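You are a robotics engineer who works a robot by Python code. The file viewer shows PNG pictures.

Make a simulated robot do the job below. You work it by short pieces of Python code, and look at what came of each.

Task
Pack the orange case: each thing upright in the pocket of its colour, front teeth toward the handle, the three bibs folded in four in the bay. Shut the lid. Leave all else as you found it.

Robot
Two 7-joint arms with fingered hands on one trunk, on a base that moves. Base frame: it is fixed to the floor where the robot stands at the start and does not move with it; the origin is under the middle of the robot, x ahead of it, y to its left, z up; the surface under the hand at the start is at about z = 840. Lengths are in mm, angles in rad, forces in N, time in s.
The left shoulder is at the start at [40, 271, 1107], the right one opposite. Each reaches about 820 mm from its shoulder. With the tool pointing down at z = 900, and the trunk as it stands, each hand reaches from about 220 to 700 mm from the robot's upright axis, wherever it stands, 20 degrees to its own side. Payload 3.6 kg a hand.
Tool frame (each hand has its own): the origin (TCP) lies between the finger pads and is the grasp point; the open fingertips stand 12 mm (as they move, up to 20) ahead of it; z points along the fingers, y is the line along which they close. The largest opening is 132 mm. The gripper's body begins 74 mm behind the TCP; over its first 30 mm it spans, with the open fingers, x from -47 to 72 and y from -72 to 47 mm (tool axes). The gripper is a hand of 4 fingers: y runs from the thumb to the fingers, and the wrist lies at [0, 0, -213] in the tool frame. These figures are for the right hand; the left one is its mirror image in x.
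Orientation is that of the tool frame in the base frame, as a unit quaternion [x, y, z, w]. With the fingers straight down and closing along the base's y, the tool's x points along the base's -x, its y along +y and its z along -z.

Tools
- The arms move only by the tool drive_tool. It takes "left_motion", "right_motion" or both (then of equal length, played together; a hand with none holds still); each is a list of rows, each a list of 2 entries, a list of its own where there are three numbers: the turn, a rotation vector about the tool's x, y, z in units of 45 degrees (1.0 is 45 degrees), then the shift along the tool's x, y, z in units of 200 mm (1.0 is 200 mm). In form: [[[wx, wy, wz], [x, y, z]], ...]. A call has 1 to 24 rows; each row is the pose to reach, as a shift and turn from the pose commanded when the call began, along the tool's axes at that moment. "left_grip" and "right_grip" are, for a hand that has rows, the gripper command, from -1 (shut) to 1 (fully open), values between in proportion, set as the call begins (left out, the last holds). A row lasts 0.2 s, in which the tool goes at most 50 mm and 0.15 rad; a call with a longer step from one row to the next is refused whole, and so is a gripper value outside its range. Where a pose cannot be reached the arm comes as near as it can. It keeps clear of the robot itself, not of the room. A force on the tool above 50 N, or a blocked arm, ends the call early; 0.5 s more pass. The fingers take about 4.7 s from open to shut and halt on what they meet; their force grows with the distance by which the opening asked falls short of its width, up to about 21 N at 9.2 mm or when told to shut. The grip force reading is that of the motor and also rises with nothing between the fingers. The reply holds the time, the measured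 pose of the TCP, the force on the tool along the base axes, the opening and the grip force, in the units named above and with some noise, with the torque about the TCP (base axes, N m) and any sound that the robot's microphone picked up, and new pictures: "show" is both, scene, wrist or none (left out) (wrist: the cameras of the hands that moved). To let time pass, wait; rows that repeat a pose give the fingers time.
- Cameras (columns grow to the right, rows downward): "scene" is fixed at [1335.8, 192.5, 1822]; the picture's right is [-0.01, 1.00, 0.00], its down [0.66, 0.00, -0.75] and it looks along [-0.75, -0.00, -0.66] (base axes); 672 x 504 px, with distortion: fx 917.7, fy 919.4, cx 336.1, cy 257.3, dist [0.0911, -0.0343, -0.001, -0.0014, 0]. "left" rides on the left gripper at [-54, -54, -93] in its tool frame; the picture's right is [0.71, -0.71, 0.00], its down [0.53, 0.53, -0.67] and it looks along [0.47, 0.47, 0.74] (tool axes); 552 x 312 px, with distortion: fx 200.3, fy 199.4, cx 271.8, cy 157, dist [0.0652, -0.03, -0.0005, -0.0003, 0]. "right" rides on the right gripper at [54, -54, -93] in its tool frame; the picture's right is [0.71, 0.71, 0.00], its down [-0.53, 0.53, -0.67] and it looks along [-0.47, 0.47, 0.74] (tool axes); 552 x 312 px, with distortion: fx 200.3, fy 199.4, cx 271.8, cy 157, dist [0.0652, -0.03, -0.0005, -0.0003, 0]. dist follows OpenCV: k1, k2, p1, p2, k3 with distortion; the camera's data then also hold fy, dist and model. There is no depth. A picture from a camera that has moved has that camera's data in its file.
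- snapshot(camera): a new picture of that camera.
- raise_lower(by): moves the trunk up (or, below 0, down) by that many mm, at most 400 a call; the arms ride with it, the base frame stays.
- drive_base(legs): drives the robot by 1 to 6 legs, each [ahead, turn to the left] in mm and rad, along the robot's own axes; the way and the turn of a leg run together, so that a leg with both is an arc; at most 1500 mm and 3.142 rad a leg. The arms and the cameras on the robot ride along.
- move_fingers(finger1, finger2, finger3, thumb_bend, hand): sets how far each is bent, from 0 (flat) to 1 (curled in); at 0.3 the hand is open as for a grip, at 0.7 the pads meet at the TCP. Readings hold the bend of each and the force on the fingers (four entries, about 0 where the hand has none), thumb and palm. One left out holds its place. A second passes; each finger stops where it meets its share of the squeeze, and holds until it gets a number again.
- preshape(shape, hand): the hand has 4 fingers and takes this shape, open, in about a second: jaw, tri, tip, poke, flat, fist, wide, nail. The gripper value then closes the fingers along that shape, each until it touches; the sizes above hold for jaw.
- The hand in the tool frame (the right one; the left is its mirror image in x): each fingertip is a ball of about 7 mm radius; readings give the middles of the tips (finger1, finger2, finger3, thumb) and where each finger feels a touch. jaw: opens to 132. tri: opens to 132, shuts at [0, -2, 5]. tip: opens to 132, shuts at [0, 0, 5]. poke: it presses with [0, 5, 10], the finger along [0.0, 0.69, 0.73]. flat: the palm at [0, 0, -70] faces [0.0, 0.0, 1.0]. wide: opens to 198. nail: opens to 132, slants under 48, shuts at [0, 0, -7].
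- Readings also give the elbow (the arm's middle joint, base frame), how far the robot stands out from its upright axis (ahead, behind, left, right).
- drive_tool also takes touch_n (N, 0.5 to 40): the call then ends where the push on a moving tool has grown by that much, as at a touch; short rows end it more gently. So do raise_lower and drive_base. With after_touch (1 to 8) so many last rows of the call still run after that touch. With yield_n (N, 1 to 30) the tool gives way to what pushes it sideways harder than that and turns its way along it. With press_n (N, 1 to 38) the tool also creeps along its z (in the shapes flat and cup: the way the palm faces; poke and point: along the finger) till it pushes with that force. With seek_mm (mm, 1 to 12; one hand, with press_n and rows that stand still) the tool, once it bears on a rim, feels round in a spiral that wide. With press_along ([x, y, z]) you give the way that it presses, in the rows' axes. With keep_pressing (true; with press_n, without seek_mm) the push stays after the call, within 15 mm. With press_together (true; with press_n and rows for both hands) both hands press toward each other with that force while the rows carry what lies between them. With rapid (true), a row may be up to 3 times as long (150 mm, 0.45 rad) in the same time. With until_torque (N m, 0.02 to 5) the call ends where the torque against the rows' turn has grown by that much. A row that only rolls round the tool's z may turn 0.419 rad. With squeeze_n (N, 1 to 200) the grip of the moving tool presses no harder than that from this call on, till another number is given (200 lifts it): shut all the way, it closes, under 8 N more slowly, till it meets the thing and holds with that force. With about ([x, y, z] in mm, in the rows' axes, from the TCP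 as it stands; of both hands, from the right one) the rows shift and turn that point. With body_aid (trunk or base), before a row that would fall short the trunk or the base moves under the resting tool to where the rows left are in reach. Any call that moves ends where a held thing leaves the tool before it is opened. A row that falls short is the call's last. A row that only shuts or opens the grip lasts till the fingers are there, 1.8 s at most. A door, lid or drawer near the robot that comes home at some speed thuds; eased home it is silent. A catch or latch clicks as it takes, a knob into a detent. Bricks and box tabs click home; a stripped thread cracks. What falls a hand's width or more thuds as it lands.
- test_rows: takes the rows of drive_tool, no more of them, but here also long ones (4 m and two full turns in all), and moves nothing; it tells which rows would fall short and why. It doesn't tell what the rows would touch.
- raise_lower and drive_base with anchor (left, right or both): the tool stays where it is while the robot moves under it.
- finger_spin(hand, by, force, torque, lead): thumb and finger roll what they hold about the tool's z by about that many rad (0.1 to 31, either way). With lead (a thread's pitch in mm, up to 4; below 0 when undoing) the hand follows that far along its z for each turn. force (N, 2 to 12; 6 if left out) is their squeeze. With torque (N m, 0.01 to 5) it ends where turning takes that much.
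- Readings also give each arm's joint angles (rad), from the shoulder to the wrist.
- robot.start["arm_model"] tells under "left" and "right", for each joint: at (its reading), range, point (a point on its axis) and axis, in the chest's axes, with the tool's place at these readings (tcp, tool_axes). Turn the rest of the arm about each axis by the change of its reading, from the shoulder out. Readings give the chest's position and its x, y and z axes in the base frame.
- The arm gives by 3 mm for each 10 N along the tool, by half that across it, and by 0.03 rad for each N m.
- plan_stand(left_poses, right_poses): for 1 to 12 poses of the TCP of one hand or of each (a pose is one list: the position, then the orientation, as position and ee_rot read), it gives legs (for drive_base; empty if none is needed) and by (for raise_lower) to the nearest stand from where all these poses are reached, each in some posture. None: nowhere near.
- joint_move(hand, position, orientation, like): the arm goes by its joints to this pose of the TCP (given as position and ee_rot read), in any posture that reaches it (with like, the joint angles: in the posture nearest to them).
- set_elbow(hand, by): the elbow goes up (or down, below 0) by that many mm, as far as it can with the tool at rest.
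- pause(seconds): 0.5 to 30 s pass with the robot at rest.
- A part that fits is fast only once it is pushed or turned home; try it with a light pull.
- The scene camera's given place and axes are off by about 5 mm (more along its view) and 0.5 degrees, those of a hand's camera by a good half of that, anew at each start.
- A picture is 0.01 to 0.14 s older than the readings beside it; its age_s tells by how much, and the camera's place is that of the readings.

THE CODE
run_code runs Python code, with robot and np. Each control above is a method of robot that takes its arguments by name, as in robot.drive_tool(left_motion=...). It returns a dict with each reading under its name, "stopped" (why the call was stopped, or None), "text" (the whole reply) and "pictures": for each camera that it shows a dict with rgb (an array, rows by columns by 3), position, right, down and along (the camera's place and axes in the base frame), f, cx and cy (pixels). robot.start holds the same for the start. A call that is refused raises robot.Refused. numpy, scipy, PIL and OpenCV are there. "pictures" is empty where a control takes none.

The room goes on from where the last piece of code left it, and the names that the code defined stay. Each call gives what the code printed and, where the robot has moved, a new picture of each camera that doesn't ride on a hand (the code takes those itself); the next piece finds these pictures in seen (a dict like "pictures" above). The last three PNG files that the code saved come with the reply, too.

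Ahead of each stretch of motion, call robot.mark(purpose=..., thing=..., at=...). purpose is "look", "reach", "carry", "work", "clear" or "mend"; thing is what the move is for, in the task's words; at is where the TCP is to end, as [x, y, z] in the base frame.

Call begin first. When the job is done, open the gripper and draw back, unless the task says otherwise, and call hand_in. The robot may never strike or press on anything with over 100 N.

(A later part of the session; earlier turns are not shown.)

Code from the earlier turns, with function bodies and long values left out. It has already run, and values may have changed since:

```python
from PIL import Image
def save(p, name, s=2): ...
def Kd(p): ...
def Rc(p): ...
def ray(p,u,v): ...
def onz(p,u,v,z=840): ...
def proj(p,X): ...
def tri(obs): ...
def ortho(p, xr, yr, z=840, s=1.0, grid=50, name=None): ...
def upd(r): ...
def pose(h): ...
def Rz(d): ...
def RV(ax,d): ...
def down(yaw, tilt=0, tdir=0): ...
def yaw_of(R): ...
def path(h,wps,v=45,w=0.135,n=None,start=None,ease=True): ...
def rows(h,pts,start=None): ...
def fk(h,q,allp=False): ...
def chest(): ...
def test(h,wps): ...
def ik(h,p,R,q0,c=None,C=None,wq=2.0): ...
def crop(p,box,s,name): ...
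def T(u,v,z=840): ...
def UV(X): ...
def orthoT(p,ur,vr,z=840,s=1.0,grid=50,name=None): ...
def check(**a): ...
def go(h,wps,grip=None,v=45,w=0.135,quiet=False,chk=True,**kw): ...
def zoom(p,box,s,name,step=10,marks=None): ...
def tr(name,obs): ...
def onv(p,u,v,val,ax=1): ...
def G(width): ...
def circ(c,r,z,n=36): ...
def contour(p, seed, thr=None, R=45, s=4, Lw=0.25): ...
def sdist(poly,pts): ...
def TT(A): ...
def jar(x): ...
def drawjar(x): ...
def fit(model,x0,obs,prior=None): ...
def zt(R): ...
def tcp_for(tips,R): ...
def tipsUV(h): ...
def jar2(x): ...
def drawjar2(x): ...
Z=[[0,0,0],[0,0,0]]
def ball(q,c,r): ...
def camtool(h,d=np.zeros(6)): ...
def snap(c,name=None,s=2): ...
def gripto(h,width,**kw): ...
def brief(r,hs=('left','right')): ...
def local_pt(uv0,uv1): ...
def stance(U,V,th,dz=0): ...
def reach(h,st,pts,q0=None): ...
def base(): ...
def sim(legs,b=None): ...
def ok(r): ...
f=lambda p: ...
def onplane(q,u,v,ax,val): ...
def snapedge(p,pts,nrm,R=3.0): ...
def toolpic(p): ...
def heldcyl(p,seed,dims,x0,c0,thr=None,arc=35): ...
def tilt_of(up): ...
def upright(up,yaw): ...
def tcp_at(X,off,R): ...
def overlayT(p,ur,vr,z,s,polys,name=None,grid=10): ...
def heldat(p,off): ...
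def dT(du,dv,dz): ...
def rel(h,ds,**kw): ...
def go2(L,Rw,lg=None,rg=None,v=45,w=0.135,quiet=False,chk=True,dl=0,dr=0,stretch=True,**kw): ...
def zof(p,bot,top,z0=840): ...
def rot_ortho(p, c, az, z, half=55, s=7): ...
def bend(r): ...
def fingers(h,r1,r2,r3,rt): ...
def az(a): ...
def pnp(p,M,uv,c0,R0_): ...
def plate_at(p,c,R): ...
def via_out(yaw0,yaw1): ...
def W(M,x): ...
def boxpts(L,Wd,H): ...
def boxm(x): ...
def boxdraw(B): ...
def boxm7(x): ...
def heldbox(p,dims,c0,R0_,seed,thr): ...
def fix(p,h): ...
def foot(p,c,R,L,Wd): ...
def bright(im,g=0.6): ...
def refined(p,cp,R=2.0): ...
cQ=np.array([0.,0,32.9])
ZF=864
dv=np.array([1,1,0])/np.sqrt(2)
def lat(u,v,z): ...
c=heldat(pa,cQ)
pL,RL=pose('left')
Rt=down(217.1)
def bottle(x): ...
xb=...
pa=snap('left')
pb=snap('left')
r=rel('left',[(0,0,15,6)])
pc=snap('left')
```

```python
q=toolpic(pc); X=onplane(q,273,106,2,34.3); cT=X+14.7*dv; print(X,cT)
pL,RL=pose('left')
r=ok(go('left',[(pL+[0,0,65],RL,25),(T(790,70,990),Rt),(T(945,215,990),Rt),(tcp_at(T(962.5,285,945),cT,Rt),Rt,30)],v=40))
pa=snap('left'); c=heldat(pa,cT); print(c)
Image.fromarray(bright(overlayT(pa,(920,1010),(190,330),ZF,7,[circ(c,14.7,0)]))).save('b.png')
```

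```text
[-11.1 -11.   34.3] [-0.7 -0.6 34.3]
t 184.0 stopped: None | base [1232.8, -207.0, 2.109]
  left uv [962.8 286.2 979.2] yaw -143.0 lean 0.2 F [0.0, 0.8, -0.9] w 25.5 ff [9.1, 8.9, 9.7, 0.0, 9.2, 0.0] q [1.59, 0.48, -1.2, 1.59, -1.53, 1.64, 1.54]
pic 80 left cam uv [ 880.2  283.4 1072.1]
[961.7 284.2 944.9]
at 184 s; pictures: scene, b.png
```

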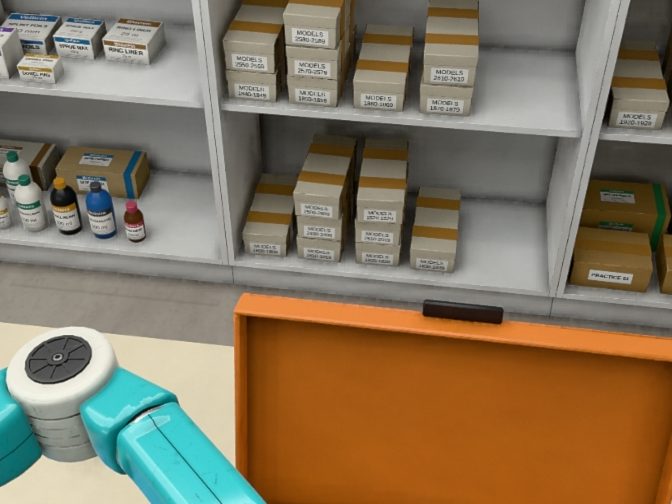

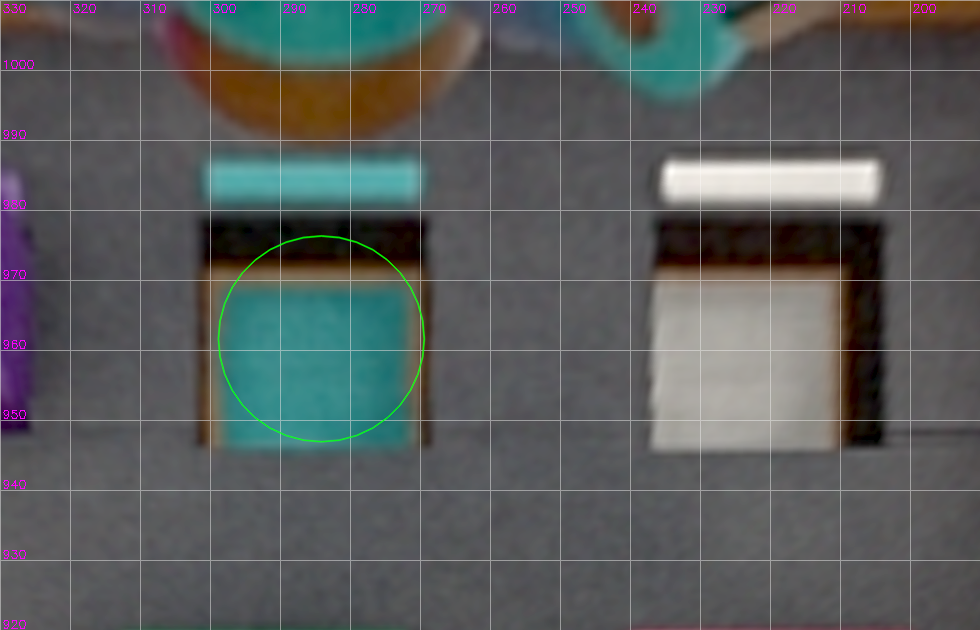

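```python
r=ok(rel('left',[(1.0,0.4,-52,25),(1.0,0.4,-74,12)]))
pa=snap('left'); c=heldat(pa,cT); print(c)
Image.fromarray(bright(overlayT(pa,(920,1010),(190,330),ZF,7,[circ(c,14.7,0)]))).save('b.png')
```

```text
t 185.1 stopped: None | base [1232.8, -206.9, 2.109]
  left uv [963.5 287.4 905.3] yaw -143.0 lean 0.3 F [0.2, 0.9, -1.1] w 25.5 ff [9.1, 8.9, 9.7, 0.0, 9.1, 0.1] q [1.48, 0.44, -1.29, 1.59, -1.65, 1.54, 1.53]
pic 81 left cam uv [881.2 284.4 998.3]
[962.6 285.4 871.1]
at 185 s; pictures: scene, b.png
```

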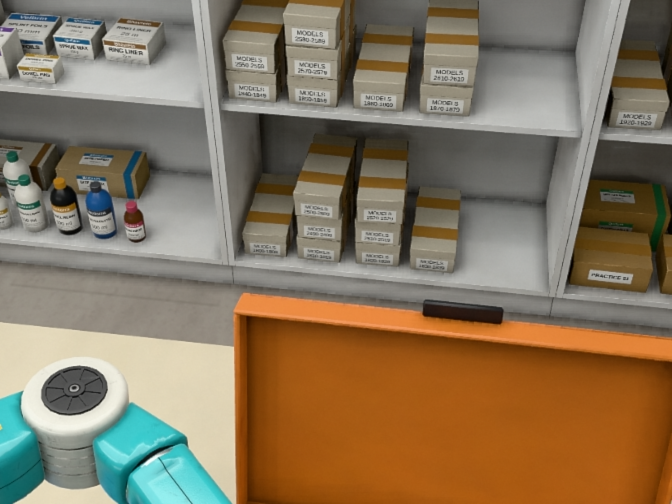

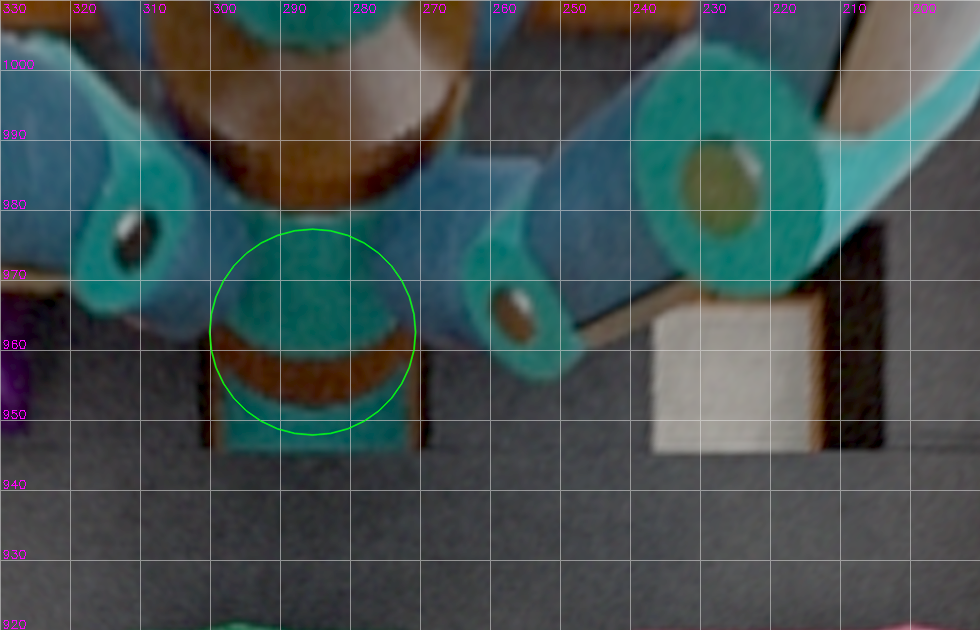

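```python
r=rel('left',[(0,-0.2,-29,5)],touch_n=2.5)
pa=snap('left'); c=heldat(pa,cT); print(c)
assert c[2]<851
robot.mark(purpose='clear',thing='teal bottle',at=T(963,287,960).tolist())
r=gripto('left',46)
pa=snap('left','a.png')
pL,RL=pose('left')
robot.mark(purpose='reach',thing='white bottle',at=T(603,-40,874).tolist())
r=ok(go('left',[(pL+[0,0,75],RL,25),(T(930,190,985),Rt),(T(780,30,985),Rt),(T(615,-36,975),Rt),(T(603,-40,960),Rt)],grip=G(52)))
pb=snap('left')
zoom(pb,(230,40,320,130),8,'b.png');
```

```text
t 187.0 stopped: stopped in row 6 (left hand): the force on the tool changed by as much as was asked; the commanded pose now lies on the row's line, as far along as the tool got | base [1232.8, -206.9, 2.109]
  left uv [963.4 286.9 881. ] yaw -143.0 lean 0.3 F [-0.1, 1.3, -0.4] w 25.5 ff [9.7, 9.3, 10.0, 0.0, 9.3, 0.0] q [1.45, 0.43, -1.32, 1.58, -1.69, 1.5, 1.53]
pic 82 left cam uv [880.9 283.8 974.3]
[962.3 284.9 847. ]
t 188.3 stopped: None | base [1232.8, -206.9, 2.109]
  left uv [963.  286.8 881. ] yaw -142.7 lean 0.3 F [0.4, 0.6, -0.6] w 45.5 ff [0.0, 0.0, 0.0, 0.0, 0.0, 0.0] q [1.45, 0.43, -1.32, 1.58, -1.69, 1.5, 1.53]
pic 83 left cam uv [880.2 283.2 973.8]
t 191.9 stopped: None | base [1232.8, -207.0, 2.109]
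  left uv [603.4 -40.7 959.4] yaw -143.1 lean 0.0 F [0.1, 0.8, -0.7] w 51.4 ff [0.0, 0.0, 0.0, 0.0, 0.1, 0.1] q [1.0, 1.69, -1.02, 1.78, -1.4, 1.44, 0.46]
pic 84 left cam uv [ 520.6  -43.3 1052.1]
at 192 s; pictures: scene, a.png, b.png
```

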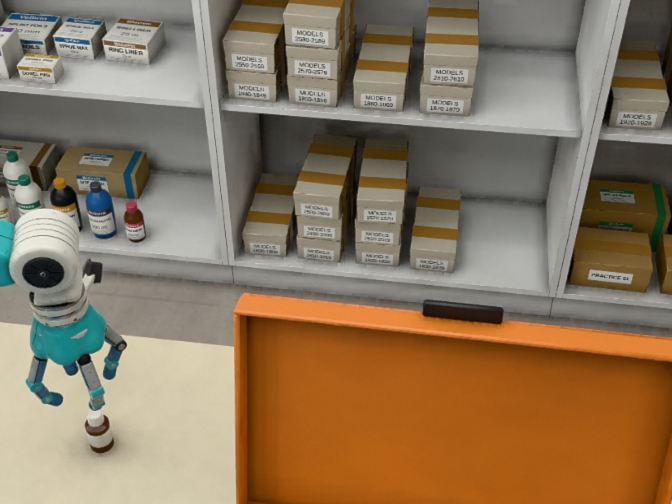

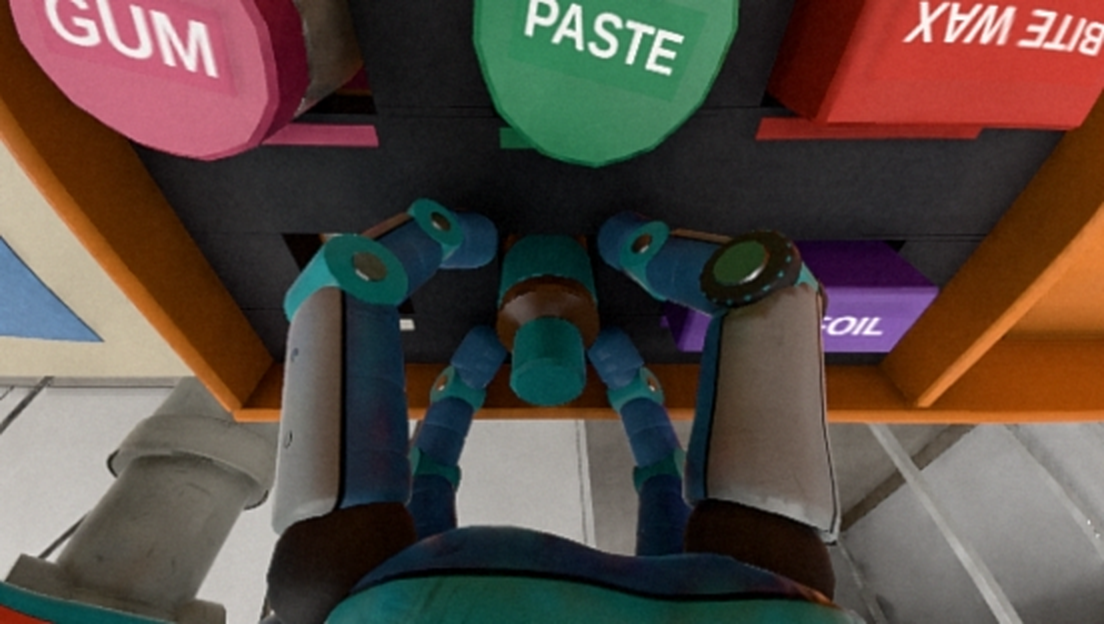

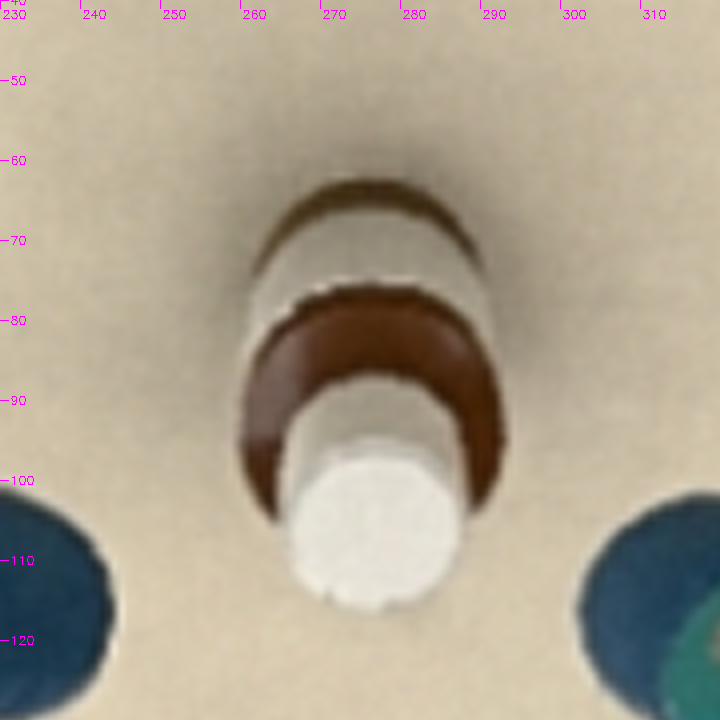

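```python
xw=fit(bottle,[603,-40,14.7,41,839.5],[(pb,[(265.5,104),(267.5,111),(276.3,116.2),(285,112),(288,103),(276.3,86.6)],'cap'),(pb,[(276,62.2),(267.5,65),(284.5,65.3),(262,73),(289.7,73),(259.8,93),(293.3,94),(261.7,101),(291.5,101)],'body')],[30,30,1,3,1])
r=ok(go('left',[(T(xw[0],xw[1],915),Rt,25),(T(xw[0],xw[1],874),Rt,16)]))
r=ok(gripto('left',0,squeeze_n=10)); zg=UV(pose('left')[0])[2]
assert 22<r['left_width']<30 and min(np.array(r['left_finger forces'])[[0,1,2,4]])>6
robot.mark(purpose='carry',thing='white bottle',at=T(962,220,882).tolist())
pL,RL=pose('left')
r=ok(go('left',[(pL+[0,0,20],RL,12),(pL+[0,0,85],RL,30),(T(760,10,990),Rt),(T(945,170,990),Rt),(tcp_at(T(962.5,220,945),cT,Rt),Rt,30)],v=40))
pa=snap('left'); q=toolpic(pa)
e,_=snapedge(q,np.array([(u,106.5) for u in (268,273,278)]),np.array([(0,1.)]*3),3); print(e)
cW=onplane(q,273,e[1,1],2,zg-839.5)+14.7*dv; c=heldat(pa,cW); print(cW,c)
a=bright(overlayT(pa,(920,1010),(170,310),ZF,7,[circ(c,14.7,0)])); b=zoom(q,(225,85,325,211),5,None,marks=[circ(cW,14.7,cW[2])])
Image.fromarray(np.hstack([a,b])).save('b.png')
```

```text
fit [599.9 -39.4  14.7  41.9 839.5] rms px [0.54, 0.28]
t 193.4 stopped: None | base [1232.8, -206.9, 2.109]
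  left uv [599.5 -38.6 874.1] yaw -142.6 lean 0.2 F [0.1, 1.1, -0.9] w 51.4 ff [0.0, 0.1, 0.1, 0.0, 0.0, 0.0] q [0.91, 1.6, -1.13, 1.75, -1.5, 1.26, 0.48]
t 195.0 stopped: None | base [1232.8, -206.9, 2.109]
  left uv [600.  -38.8 873.9] yaw -142.6 lean 0.2 F [0.2, 1.0, -0.5] w 25.5 ff [9.6, 8.2, 9.5, 0.1, 7.7, 0.0] q [0.91, 1.6, -1.13, 1.75, -1.5, 1.25, 0.48]
t 198.9 stopped: None | base [1232.8, -207.0, 2.109]
  left uv [964.1 219.5 981.3] yaw -143.2 lean 0.3 F [0.2, 0.6, -1.1] w 25.2 ff [9.6, 8.3, 9.6, 0.0, 7.8, 0.0] q [1.54, 0.63, -1.18, 1.91, -1.5, 1.64, 1.69]
pic 85 left cam uv [ 881.   216.6 1073.5]
[[268. 107.]
 [273. 106.]
 [278. 107.]]
[-0.6 -0.5 34.4] [963.4 217.2 946.8]
at 199 s; pictures: scene, b.png
```

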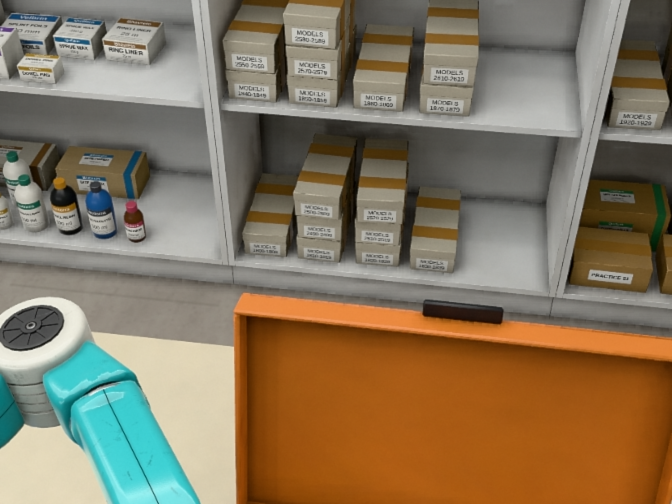

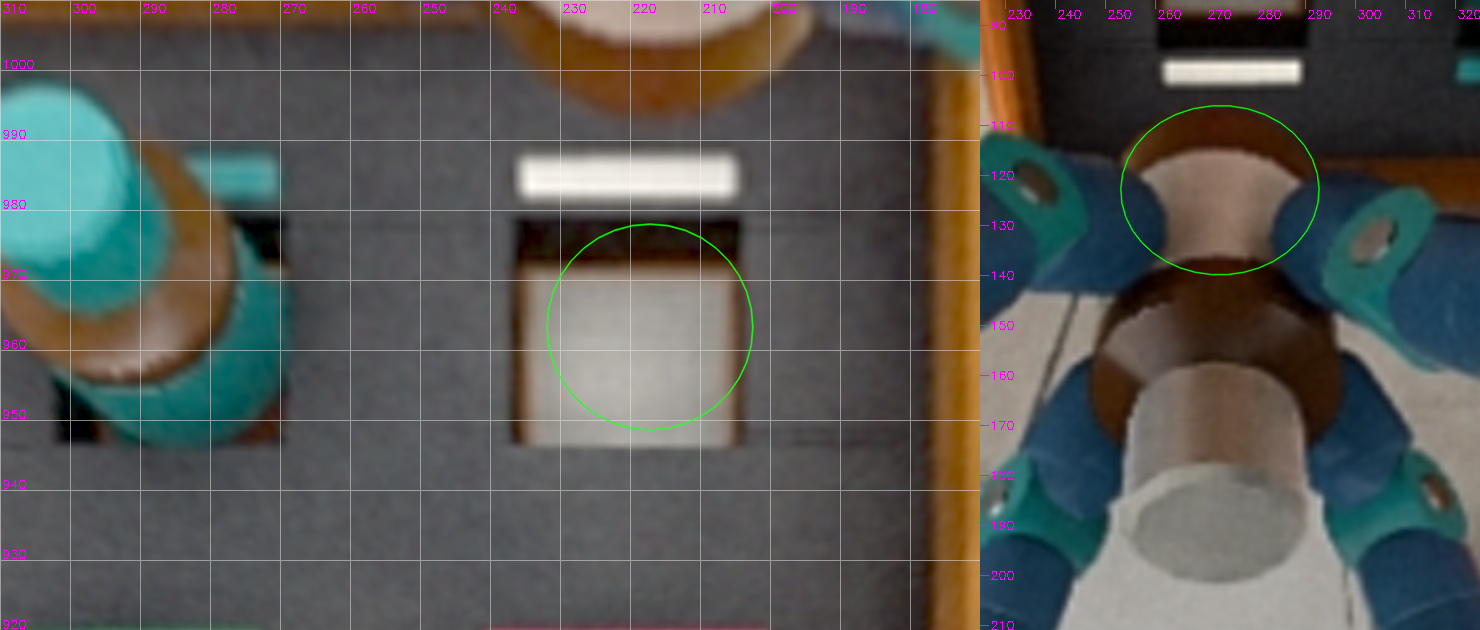

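```python
r=ok(rel('left',[(-0.7,2.6,-52,25),(-0.7,2.6,-75,12)]))
pa=snap('left'); c=heldat(pa,cW); print(c)
Image.fromarray(bright(overlayT(pa,(920,1010),(170,310),ZF,7,[circ(c,14.7,0)]))).save('b.png')
```

```text
t 199.9 stopped: None | base [1232.8, -206.9, 2.109]
  left uv [962.8 221.5 906.1] yaw -143.2 lean 0.3 F [0.5, 1.3, -1.3] w 25.2 ff [9.7, 8.3, 9.5, 0.1, 7.8, 0.1] q [1.43, 0.6, -1.28, 1.9, -1.66, 1.54, 1.68]
pic 86 left cam uv [879.7 218.9 998.6]
[962.1 219.7 871.8]
at 200 s; pictures: scene, b.png
```

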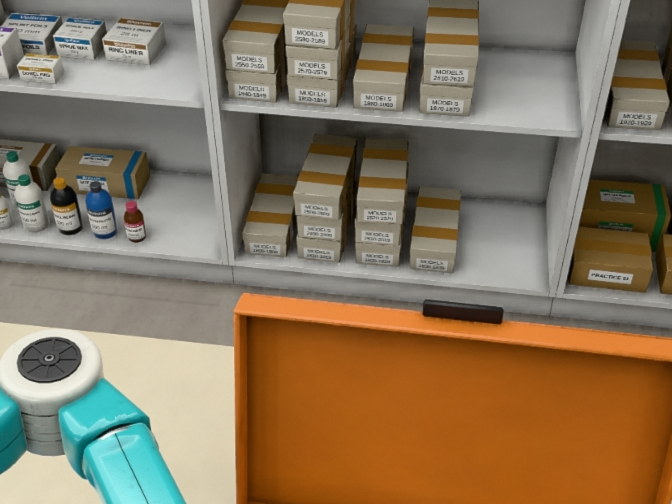

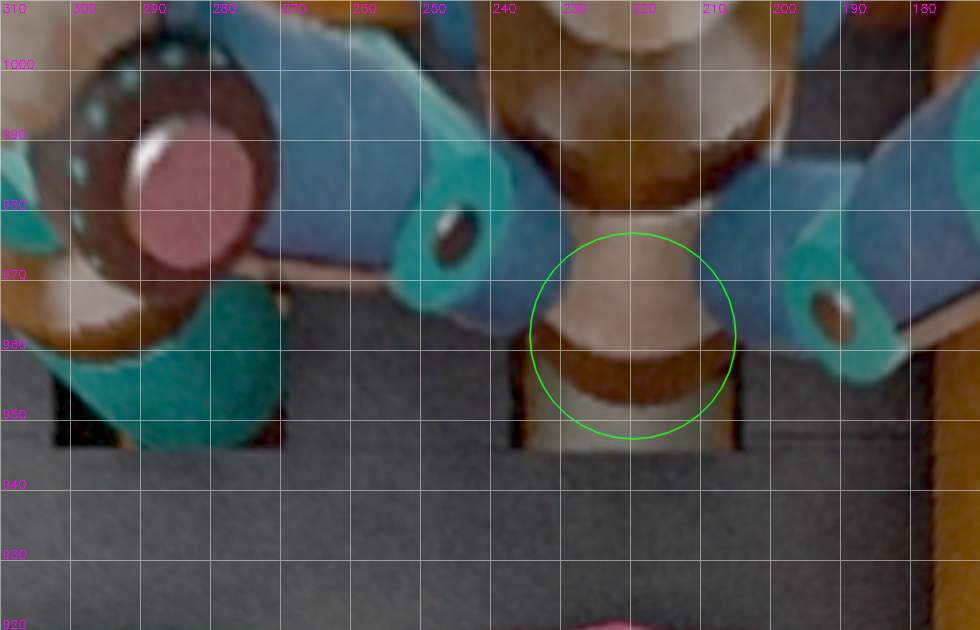

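```python
r=rel('left',[(0.5,0.7,-3,3),(0.5,0.7,-30,5)],touch_n=2.5)
pa=snap('left'); c=heldat(pa,cW); print(c)
assert c[2]<851
robot.mark(purpose='clear',thing='white bottle',at=T(930,180,1000).tolist())
r=gripto('left',44)
pL,RL=pose('left')
r=ok(go('left',[(pL+[0,0,60],RL,25),(T(930,190,1010),RL)]))
pa=snap('left','a.png'); pb=snap('right','b.png')
```

```text
t 201.9 stopped: stopped in row 7 (left hand): the force on the tool changed by as much as was asked; the commanded pose now lies on the row's line, as far along as the tool got | base [1232.8, -206.9, 2.109]
  left uv [963.6 221.8 881.9] yaw -143.2 lean 0.3 F [0.1, 1.1, -1.1] w 25.2 ff [9.8, 8.5, 9.8, 0.0, 8.0, 0.1] q [1.39, 0.58, -1.32, 1.88, -1.71, 1.51, 1.67]
pic 87 left cam uv [880.4 218.8 974.3]
[962.7 219.6 847.5]
t 203.2 stopped: None | base [1232.8, -206.9, 2.109]
  left uv [963.4 222.  882. ] yaw -143.2 lean 0.3 F [0.2, 1.2, -0.6] w 44.8 ff [0.0, 0.0, 0.0, 0.1, 0.0, 0.0] q [1.39, 0.58, -1.31, 1.88, -1.71, 1.51, 1.67]
t 204.8 stopped: None | base [1232.8, -206.9, 2.109]
  left uv [ 929.9  190.7 1010.2] yaw -143.2 lean 0.5 F [0.3, 1.1, -0.9] w 44.8 ff [0.1, 0.1, 0.0, 0.1, 0.1, 0.0] q [1.54, 0.78, -1.11, 1.99, -1.43, 1.68, 1.64]
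pic 88 left cam uv [ 846.5  187.6 1102.4]
pic 89 right cam uv [1277.3  402.7 1102.2]
at 205 s; pictures: scene, a.png, b.png
```

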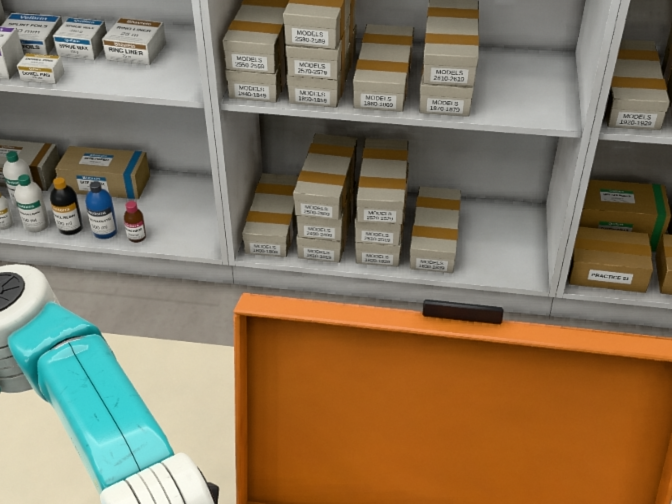

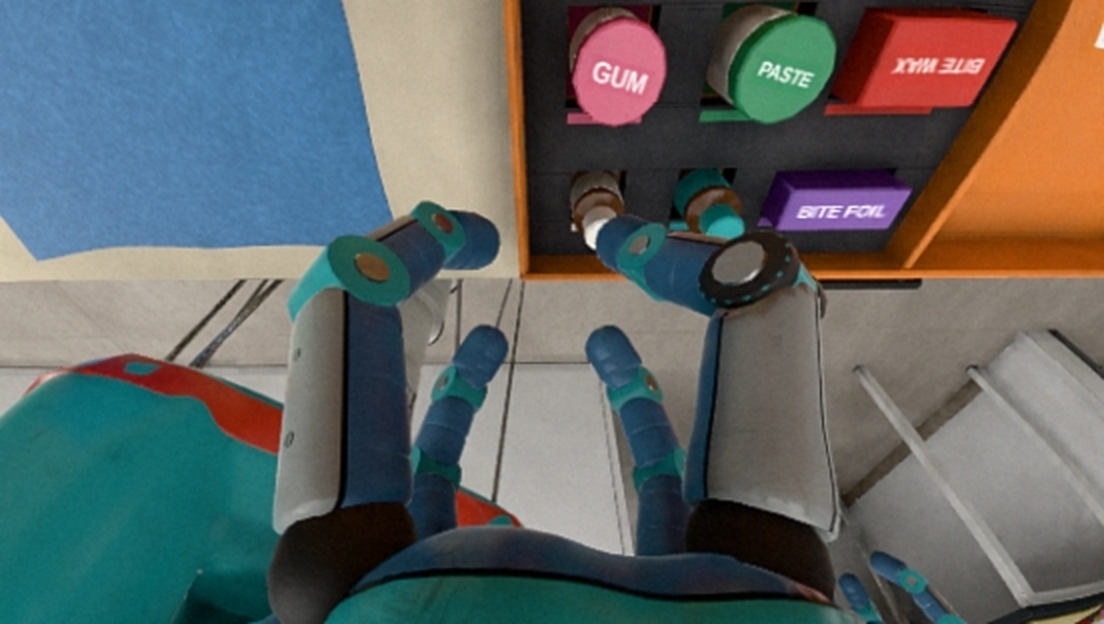

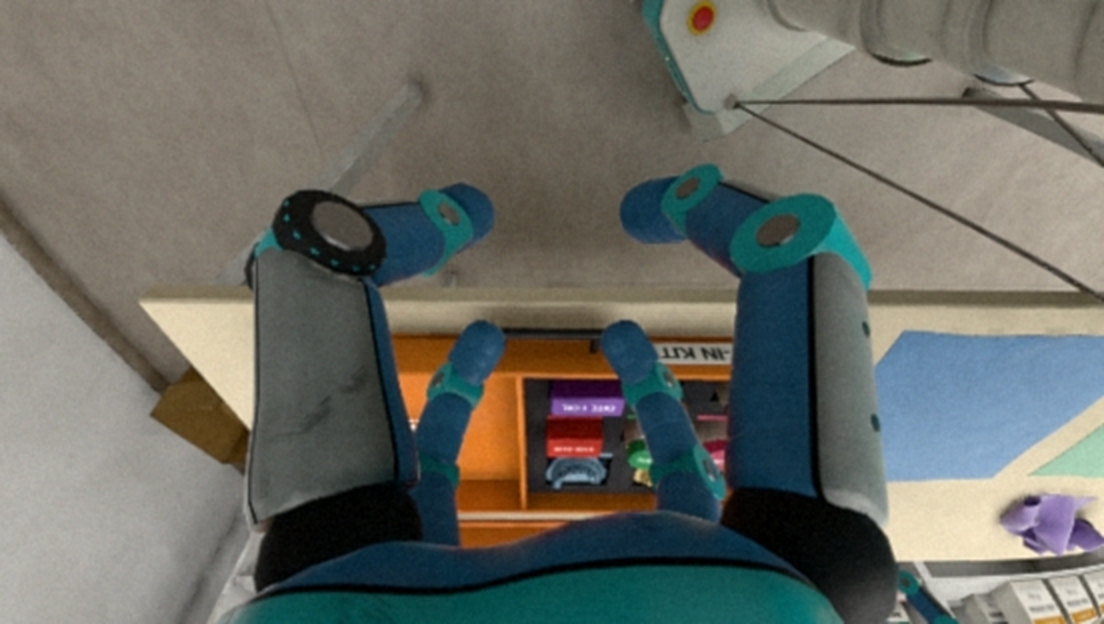

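```python
robot.mark(purpose='reach',thing='blue bib',at=T(755,-190,900).tolist())
r=upd(robot.drive_base(legs=[[-88,0],[0,float(np.radians(180-base()[2]))]])); brief(r); print(base())
r=upd(robot.preshape(shape='tip',hand='left')); r=upd(robot.preshape(shape='tip',hand='right'))
print(r['left_fingertips'],r['right_fingertips'],r['left_width'],r['right_width'])
pa=snap('left','a.png'); pb=snap('right','b.png')
```

```text
t 208.9 stopped: None | base [1287.2, -243.1, 3.006]
  left uv [ 928.1 -171.3 1009.5] yaw -91.9 lean 0.4 F [-0.8, 0.6, -0.8] w 44.8 ff [0.1, 0.1, 0.1, 0.0, 0.0, 0.0] q [1.54, 0.79, -1.11, 2.0, -1.43, 1.68, 1.64]
  right uv [ 934.5  170.9 1010.3] yaw -181.8 lean 0.6 F [0.0, -0.1, -0.2] w 53.3 ff [0.0, 0.1, 0.1, 0.0, 0.1, 0.1] q [1.52, 1.24, -1.21, 2.18, 1.8, -1.55, -0.41]
[1308.4  -63.9  180.1]
[[-96.5, -0.2, -9.1], [0.1, 72.8, 4.4], [95.3, -0.2, -8.2], [0.2, -73.2, 5.3]] [[89.5, 0.5, -4.0], [-0.1, 71.5, 5.8], [-91.8, 0.7, -5.5], [0.6, -71.8, 6.3]] 131.7 126.9
pic 90 left cam uv [ 876.  -238.3 1101.5]
pic 91 right cam uv [ 980.5  232.8 1102.5]
at 211 s; pictures: scene, a.png, b.png
```

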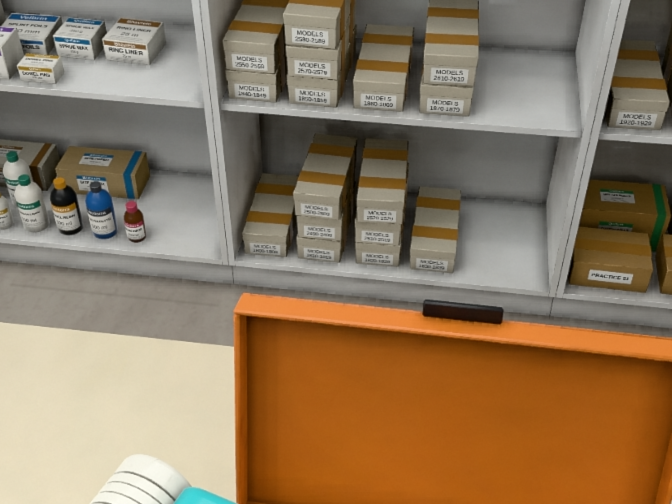

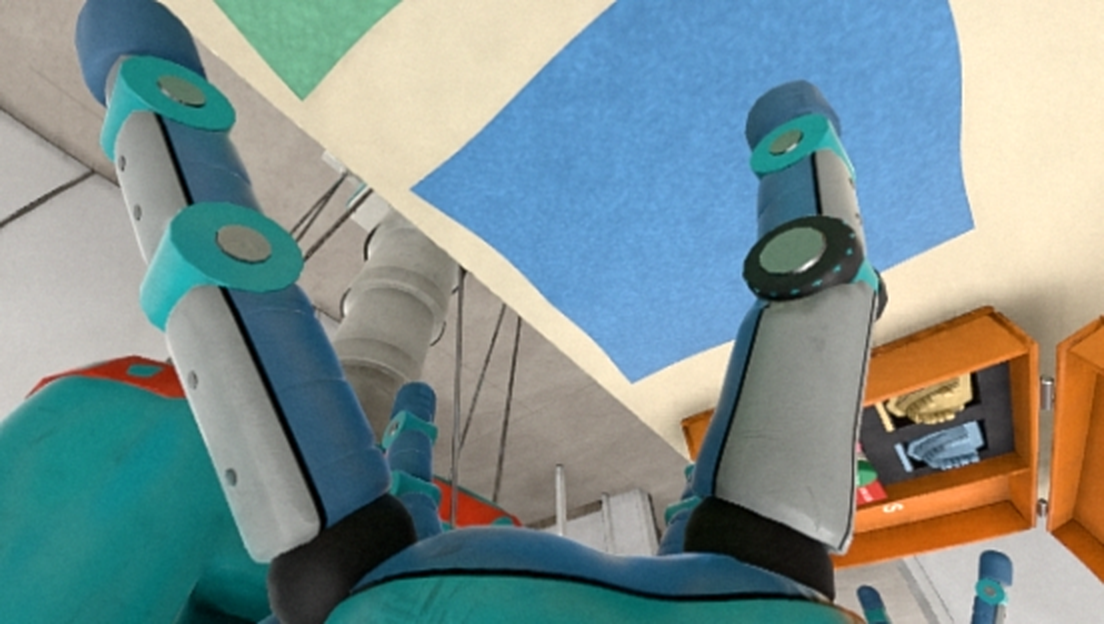

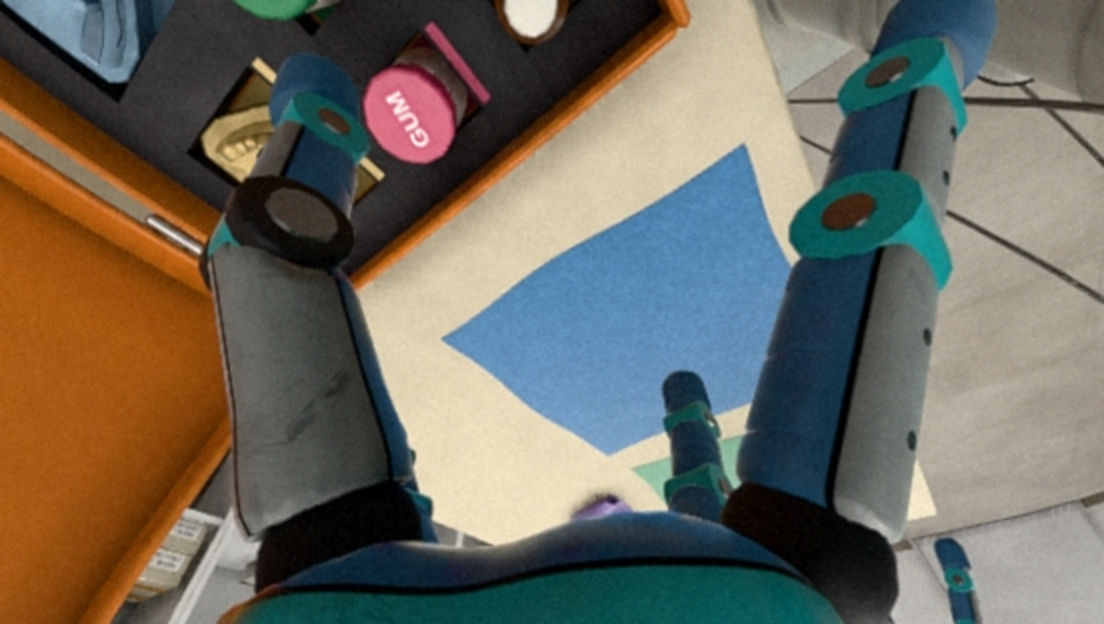

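```python
ZT=840
def corners(p,pts,s=2,z=841): return np.array([UV(onz(p,u/s,v/s,z))[:2] for u,v in pts])
print(corners(pa,[(411,189),(631,383),(974,228)])); print(corners(pb,[(745,143),(442,338),(609,456)]))
RLc=down(307.1); RRc=down(37.1)
robot.mark(purpose='reach',thing='blue bib',at=T(755,-190,853).tolist())
r=ok(go2([(T(770,-185,950),down(300)),(T(755,-192,905),RLc)],[(T(830,75,985),down(110)),(T(775,55,950),down(55)),(T(755,60,905),RRc)],lg=G(42),rg=G(42)))
pa=snap('left','a.png'); pb=snap('right','b.png'); print(r['left_fingertips'],r['right_fingertips'])
```

```text
[[1022.5 -198.7]
 [1016.6   81.6]
 [ 732.8   78. ]]
[[1021.    80.7]
 [ 739.2   81.9]
 [ 741.5 -201.6]]
t 215.0 stopped: None | base [1287.2, -243.1, 3.006]
  left uv [ 754.9 -191.4  905.1] yaw -53.0 lean 0.1 F [-0.4, 0.6, -0.6] w 42.2 ff [0.1, 0.0, 0.1, 0.1, 0.0, 0.0] q [1.44, 0.58, -1.26, 1.23, -1.63, 1.53, 1.72]
  right uv [754.2  60.3 905.5] yaw 36.8 lean 0.2 F [0.2, -0.3, 0.1] w 41.8 ff [0.0, 0.0, 0.0, 0.0, 0.0, 0.1] q [1.55, 0.59, -1.45, 1.22, 1.66, -1.41, 1.72]
pic 92 left cam uv [ 754.9 -274.8  998.1]
pic 93 right cam uv [757.4 -15.4 998.5]
[[-94.3, 0.6, -7.8], [0.2, 26.7, 5.5], [90.6, -0.1, -4.0], [-0.2, -26.8, 4.9]] [[93.3, 0.2, -8.0], [0.3, 27.6, 5.4], [-95.3, 0.3, -7.5], [-0.5, -27.5, 4.6]]
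at 215 s; pictures: scene, a.png, b.png
```

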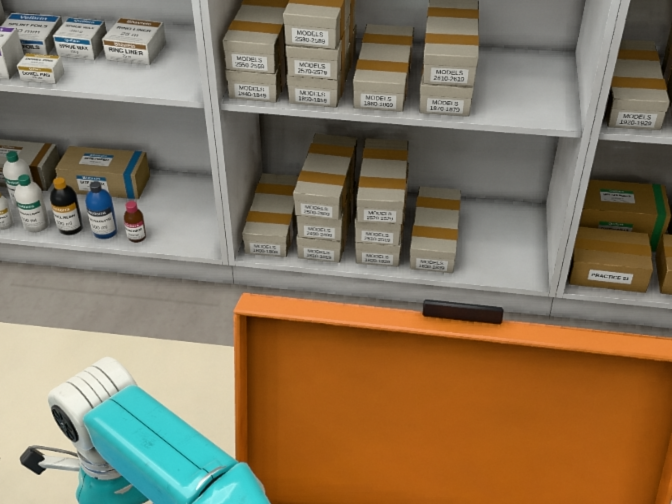

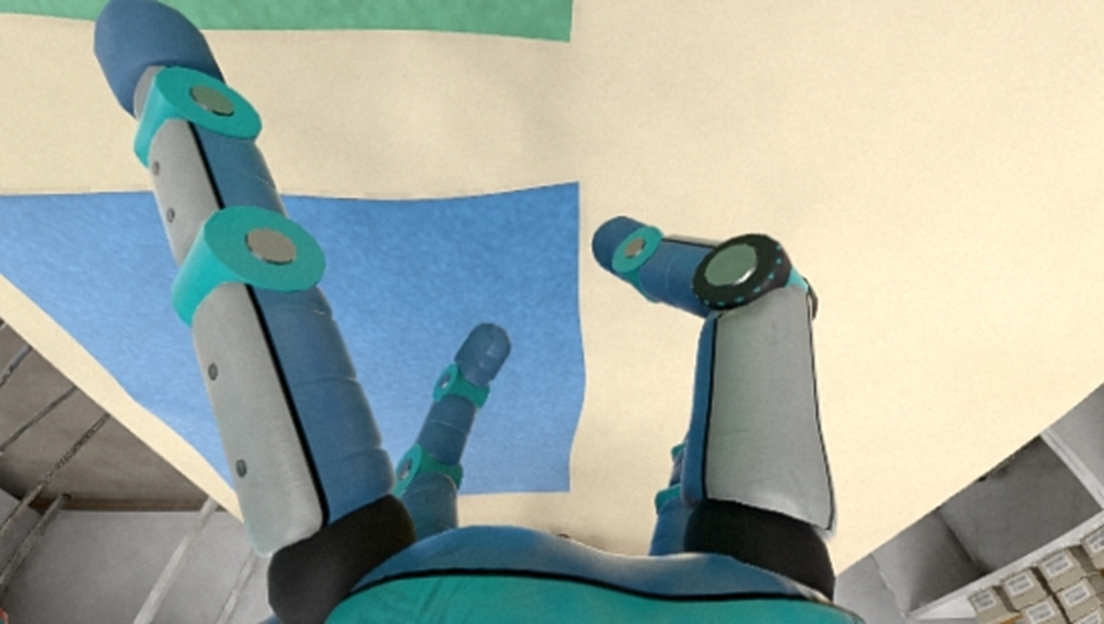

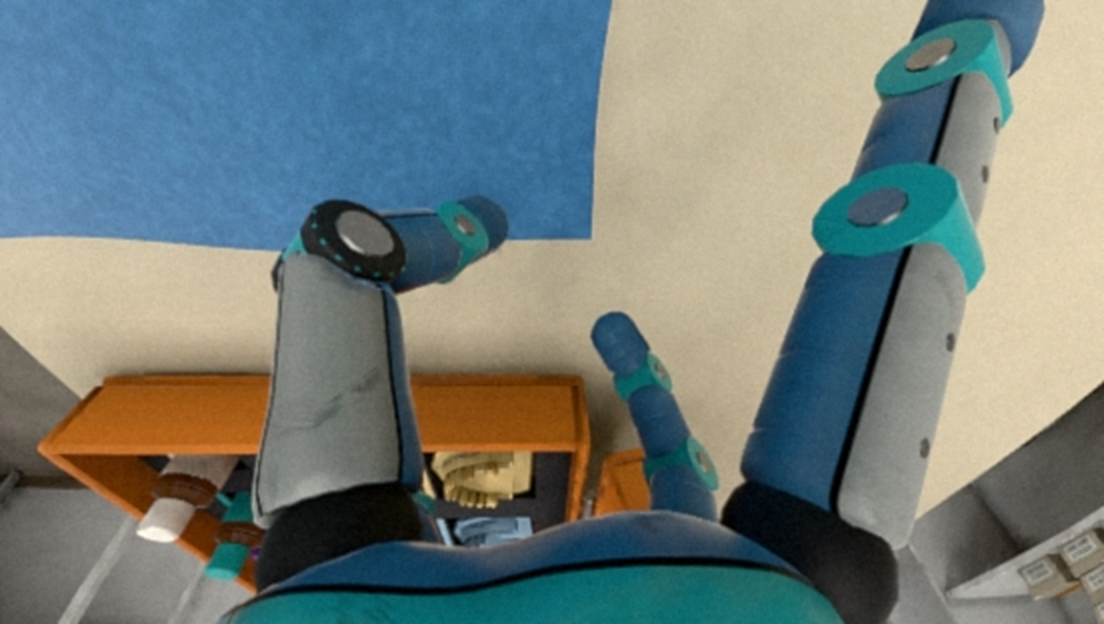

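```python
cL=corners(pa,[(579,182)])[0]; cRr=corners(pb,[(592,239)])[0]; print(cL,cRr)
gl=cL+35*az(45); gr=cRr+35*az(-45)
robot.mark(purpose='work',thing='blue bib',at=T(*gl,852).tolist())
r=ok(go2([(T(*gl,875),RLc,20),(T(*gl,857),RLc,10)],[(T(*gr,875),RRc,20),(T(*gr,857),RRc,10)]))
r=upd(robot.drive_tool(left_motion=[Z]*5,right_motion=[Z]*5,press_n=4,squeeze_n=200)); brief(r)
pa=snap('left','a.png'); pb=snap('right','b.png'); print(tipsUV('left'),tipsUV('right'))
```

```text
[ 740.6 -205.6] [735.3  79.5]
t 216.2 stopped: None | base [1287.2, -243.1, 3.006]
  left uv [ 765.9 -180.7  856. ] yaw -53.0 lean 0.3 F [-0.7, 0.9, -0.6] w 42.2 ff [0.0, 0.0, 0.0, 0.0, 0.1, 0.0] q [1.37, 0.54, -1.3, 1.24, -1.68, 1.45, 1.75]
  right uv [760.9  54.7 856.8] yaw 37.4 lean 0.3 F [0.1, -0.4, 0.1] w 41.8 ff [0.1, 0.0, 0.1, 0.0, 0.1, 0.0] q [1.49, 0.54, -1.5, 1.2, 1.63, -1.33, 1.72]
t 217.7 stopped: None | base [1287.2, -243.1, 3.006]
  left uv [ 765.1 -180.5  849.9] yaw -53.0 lean 0.3 F [-0.4, 0.4, 4.2] w 42.5 ff [0.0, 0.0, 0.0, 0.1, 0.1, 0.1] q [1.36, 0.53, -1.3, 1.23, -1.69, 1.44, 1.75]
  right uv [760.6  54.7 850.3] yaw 37.4 lean 0.1 F [-0.3, 0.1, 4.4] w 42.2 ff [0.1, 0.0, 0.0, 0.0, 0.0, 0.0] q [1.48, 0.53, -1.5, 1.19, 1.62, -1.32, 1.72]
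pic 94 left cam uv [ 765.2 -264.5  942.2]
pic 95 right cam uv [764.2 -21.1 943.5]
[[ 832.1 -246.8  857.3]
 [ 783.8 -161.4  844.4]
 [ 701.  -116.4  854.3]
 [ 746.2 -199.5  845. ]] [[694.9 -11.6 858.1]
 [741.   73.5 845.5]
 [827.4 122.7 858. ]
 [780.5  35.7 845.7]]
at 218 s; pictures: scene, a.png, b.png
```

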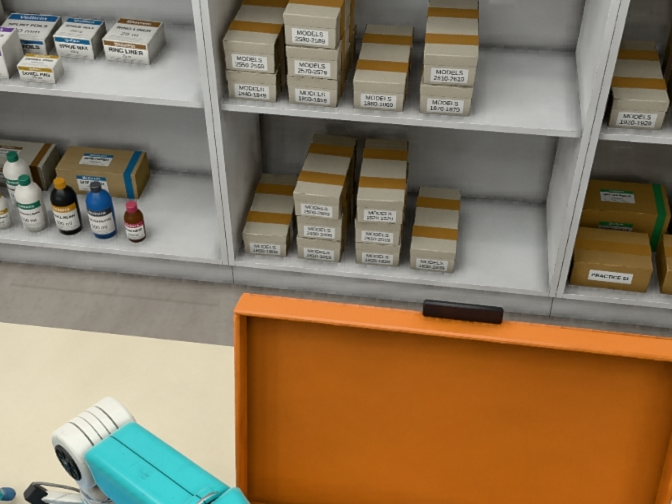

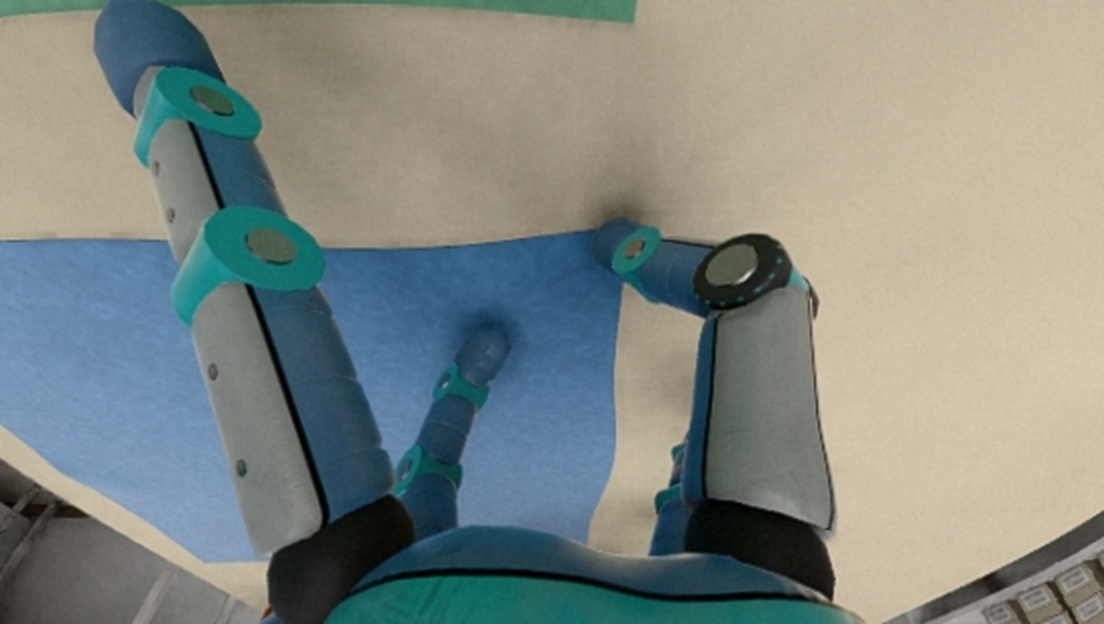

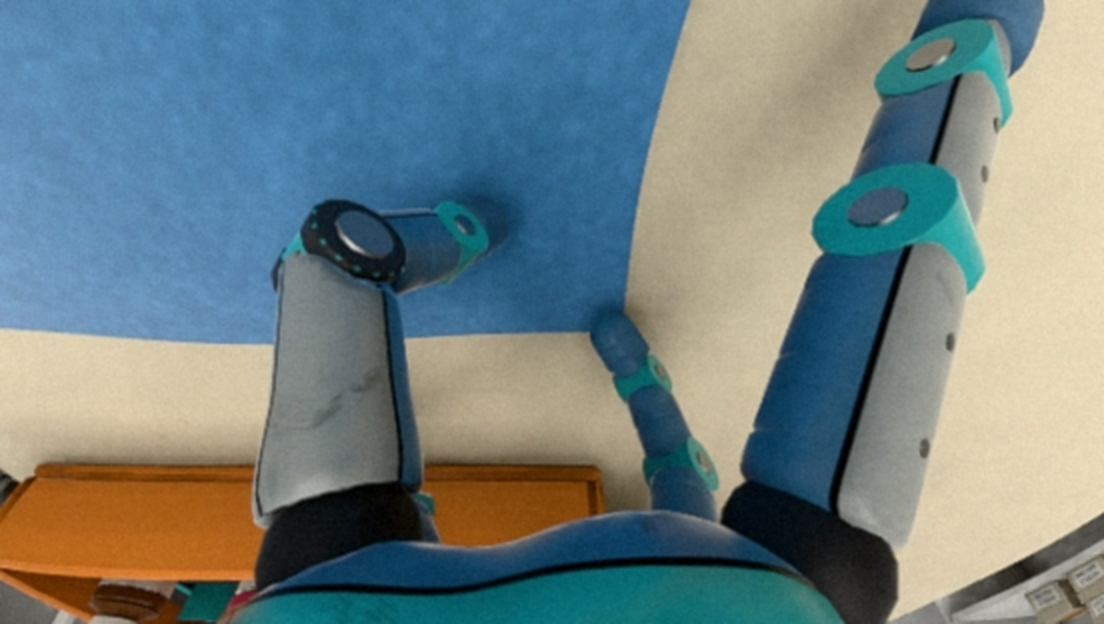

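```python
def pinch_rows(h,d,n=8,hold=3):
    p,R=pose(h); return rows(h,[(p+dT(d[0],d[1],0)*min(1,(i+1)/n),R) for i in range(n+hold)])
r=upd(robot.drive_tool(left_motion=pinch_rows('left',15*az(45)),right_motion=pinch_rows('right',15*az(-45)),left_grip=-1,right_grip=-1,press_n=4)); brief(r)
pa=snap('left'); pb=snap('right'); print(r['left_fingertips'],r['right_fingertips'],r['left_grip_force'])
Image.fromarray(np.hstack([zoom(p,(180,70,380,230),4,None) for p in (pa,pb)])).save('c.png')
pL,RL=pose('left'); pR,RR=pose('right')
r=go2([(pL+dT(6,1,30),RL,8)],[(pR+dT(6,-1,30),RR,8)])
pa=snap('left','a.png'); pb=snap('right','b.png')
```

```text
t 220.4 stopped: None | base [1287.2, -243.1, 3.006]
  left uv [ 776.1 -169.1  851.2] yaw -53.0 lean 0.4 F [-1.3, 0.9, 3.9] w 0.0 ff [0.0, 0.1, 0.0, 0.1, 0.0, 0.0] q [1.37, 0.52, -1.3, 1.28, -1.69, 1.44, 1.8]
  right uv [771.6  44.  851.2] yaw 37.4 lean 0.2 F [0.1, -0.2, 3.0] w 0.0 ff [0.0, 0.1, 0.1, 0.0, 0.0, 0.0] q [1.48, 0.53, -1.5, 1.24, 1.61, -1.32, 1.77]
pic 96 left cam uv [ 776.1 -253.4  943.3]
pic 97 right cam uv [774.7 -31.8 944.2]
[[-85.9, 0.1, -0.3], [0.2, 7.2, 5.3], [90.6, -0.1, -4.0], [-0.1, -3.4, 5.6]] [[87.0, -0.2, -2.4], [-0.6, 4.9, 6.0], [-84.6, -0.3, -0.5], [-0.7, -2.6, 6.0]] 21.1
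t 221.7 stopped: None | base [1287.2, -243.1, 3.006]
  left uv [ 781.9 -169.   878.2] yaw -52.9 lean 0.3 F [-0.9, 0.7, -0.9] w 0.0 ff [0.0, 0.1, 0.1, 0.0, 0.0, 0.0] q [1.4, 0.56, -1.28, 1.33, -1.66, 1.49, 1.83]
  right uv [777.1  42.8 879.8] yaw 37.4 lean 0.2 F [0.1, -0.4, -0.3] w 0.0 ff [0.0, 0.0, 0.0, 0.0, 0.0, 0.0] q [1.52, 0.57, -1.48, 1.3, 1.63, -1.37, 1.8]
pic 98 left cam uv [ 782.  -252.5  971. ]
pic 99 right cam uv [780.5 -32.8 973.1]
at 222 s; pictures: scene, c.png, a.png, b.png
```

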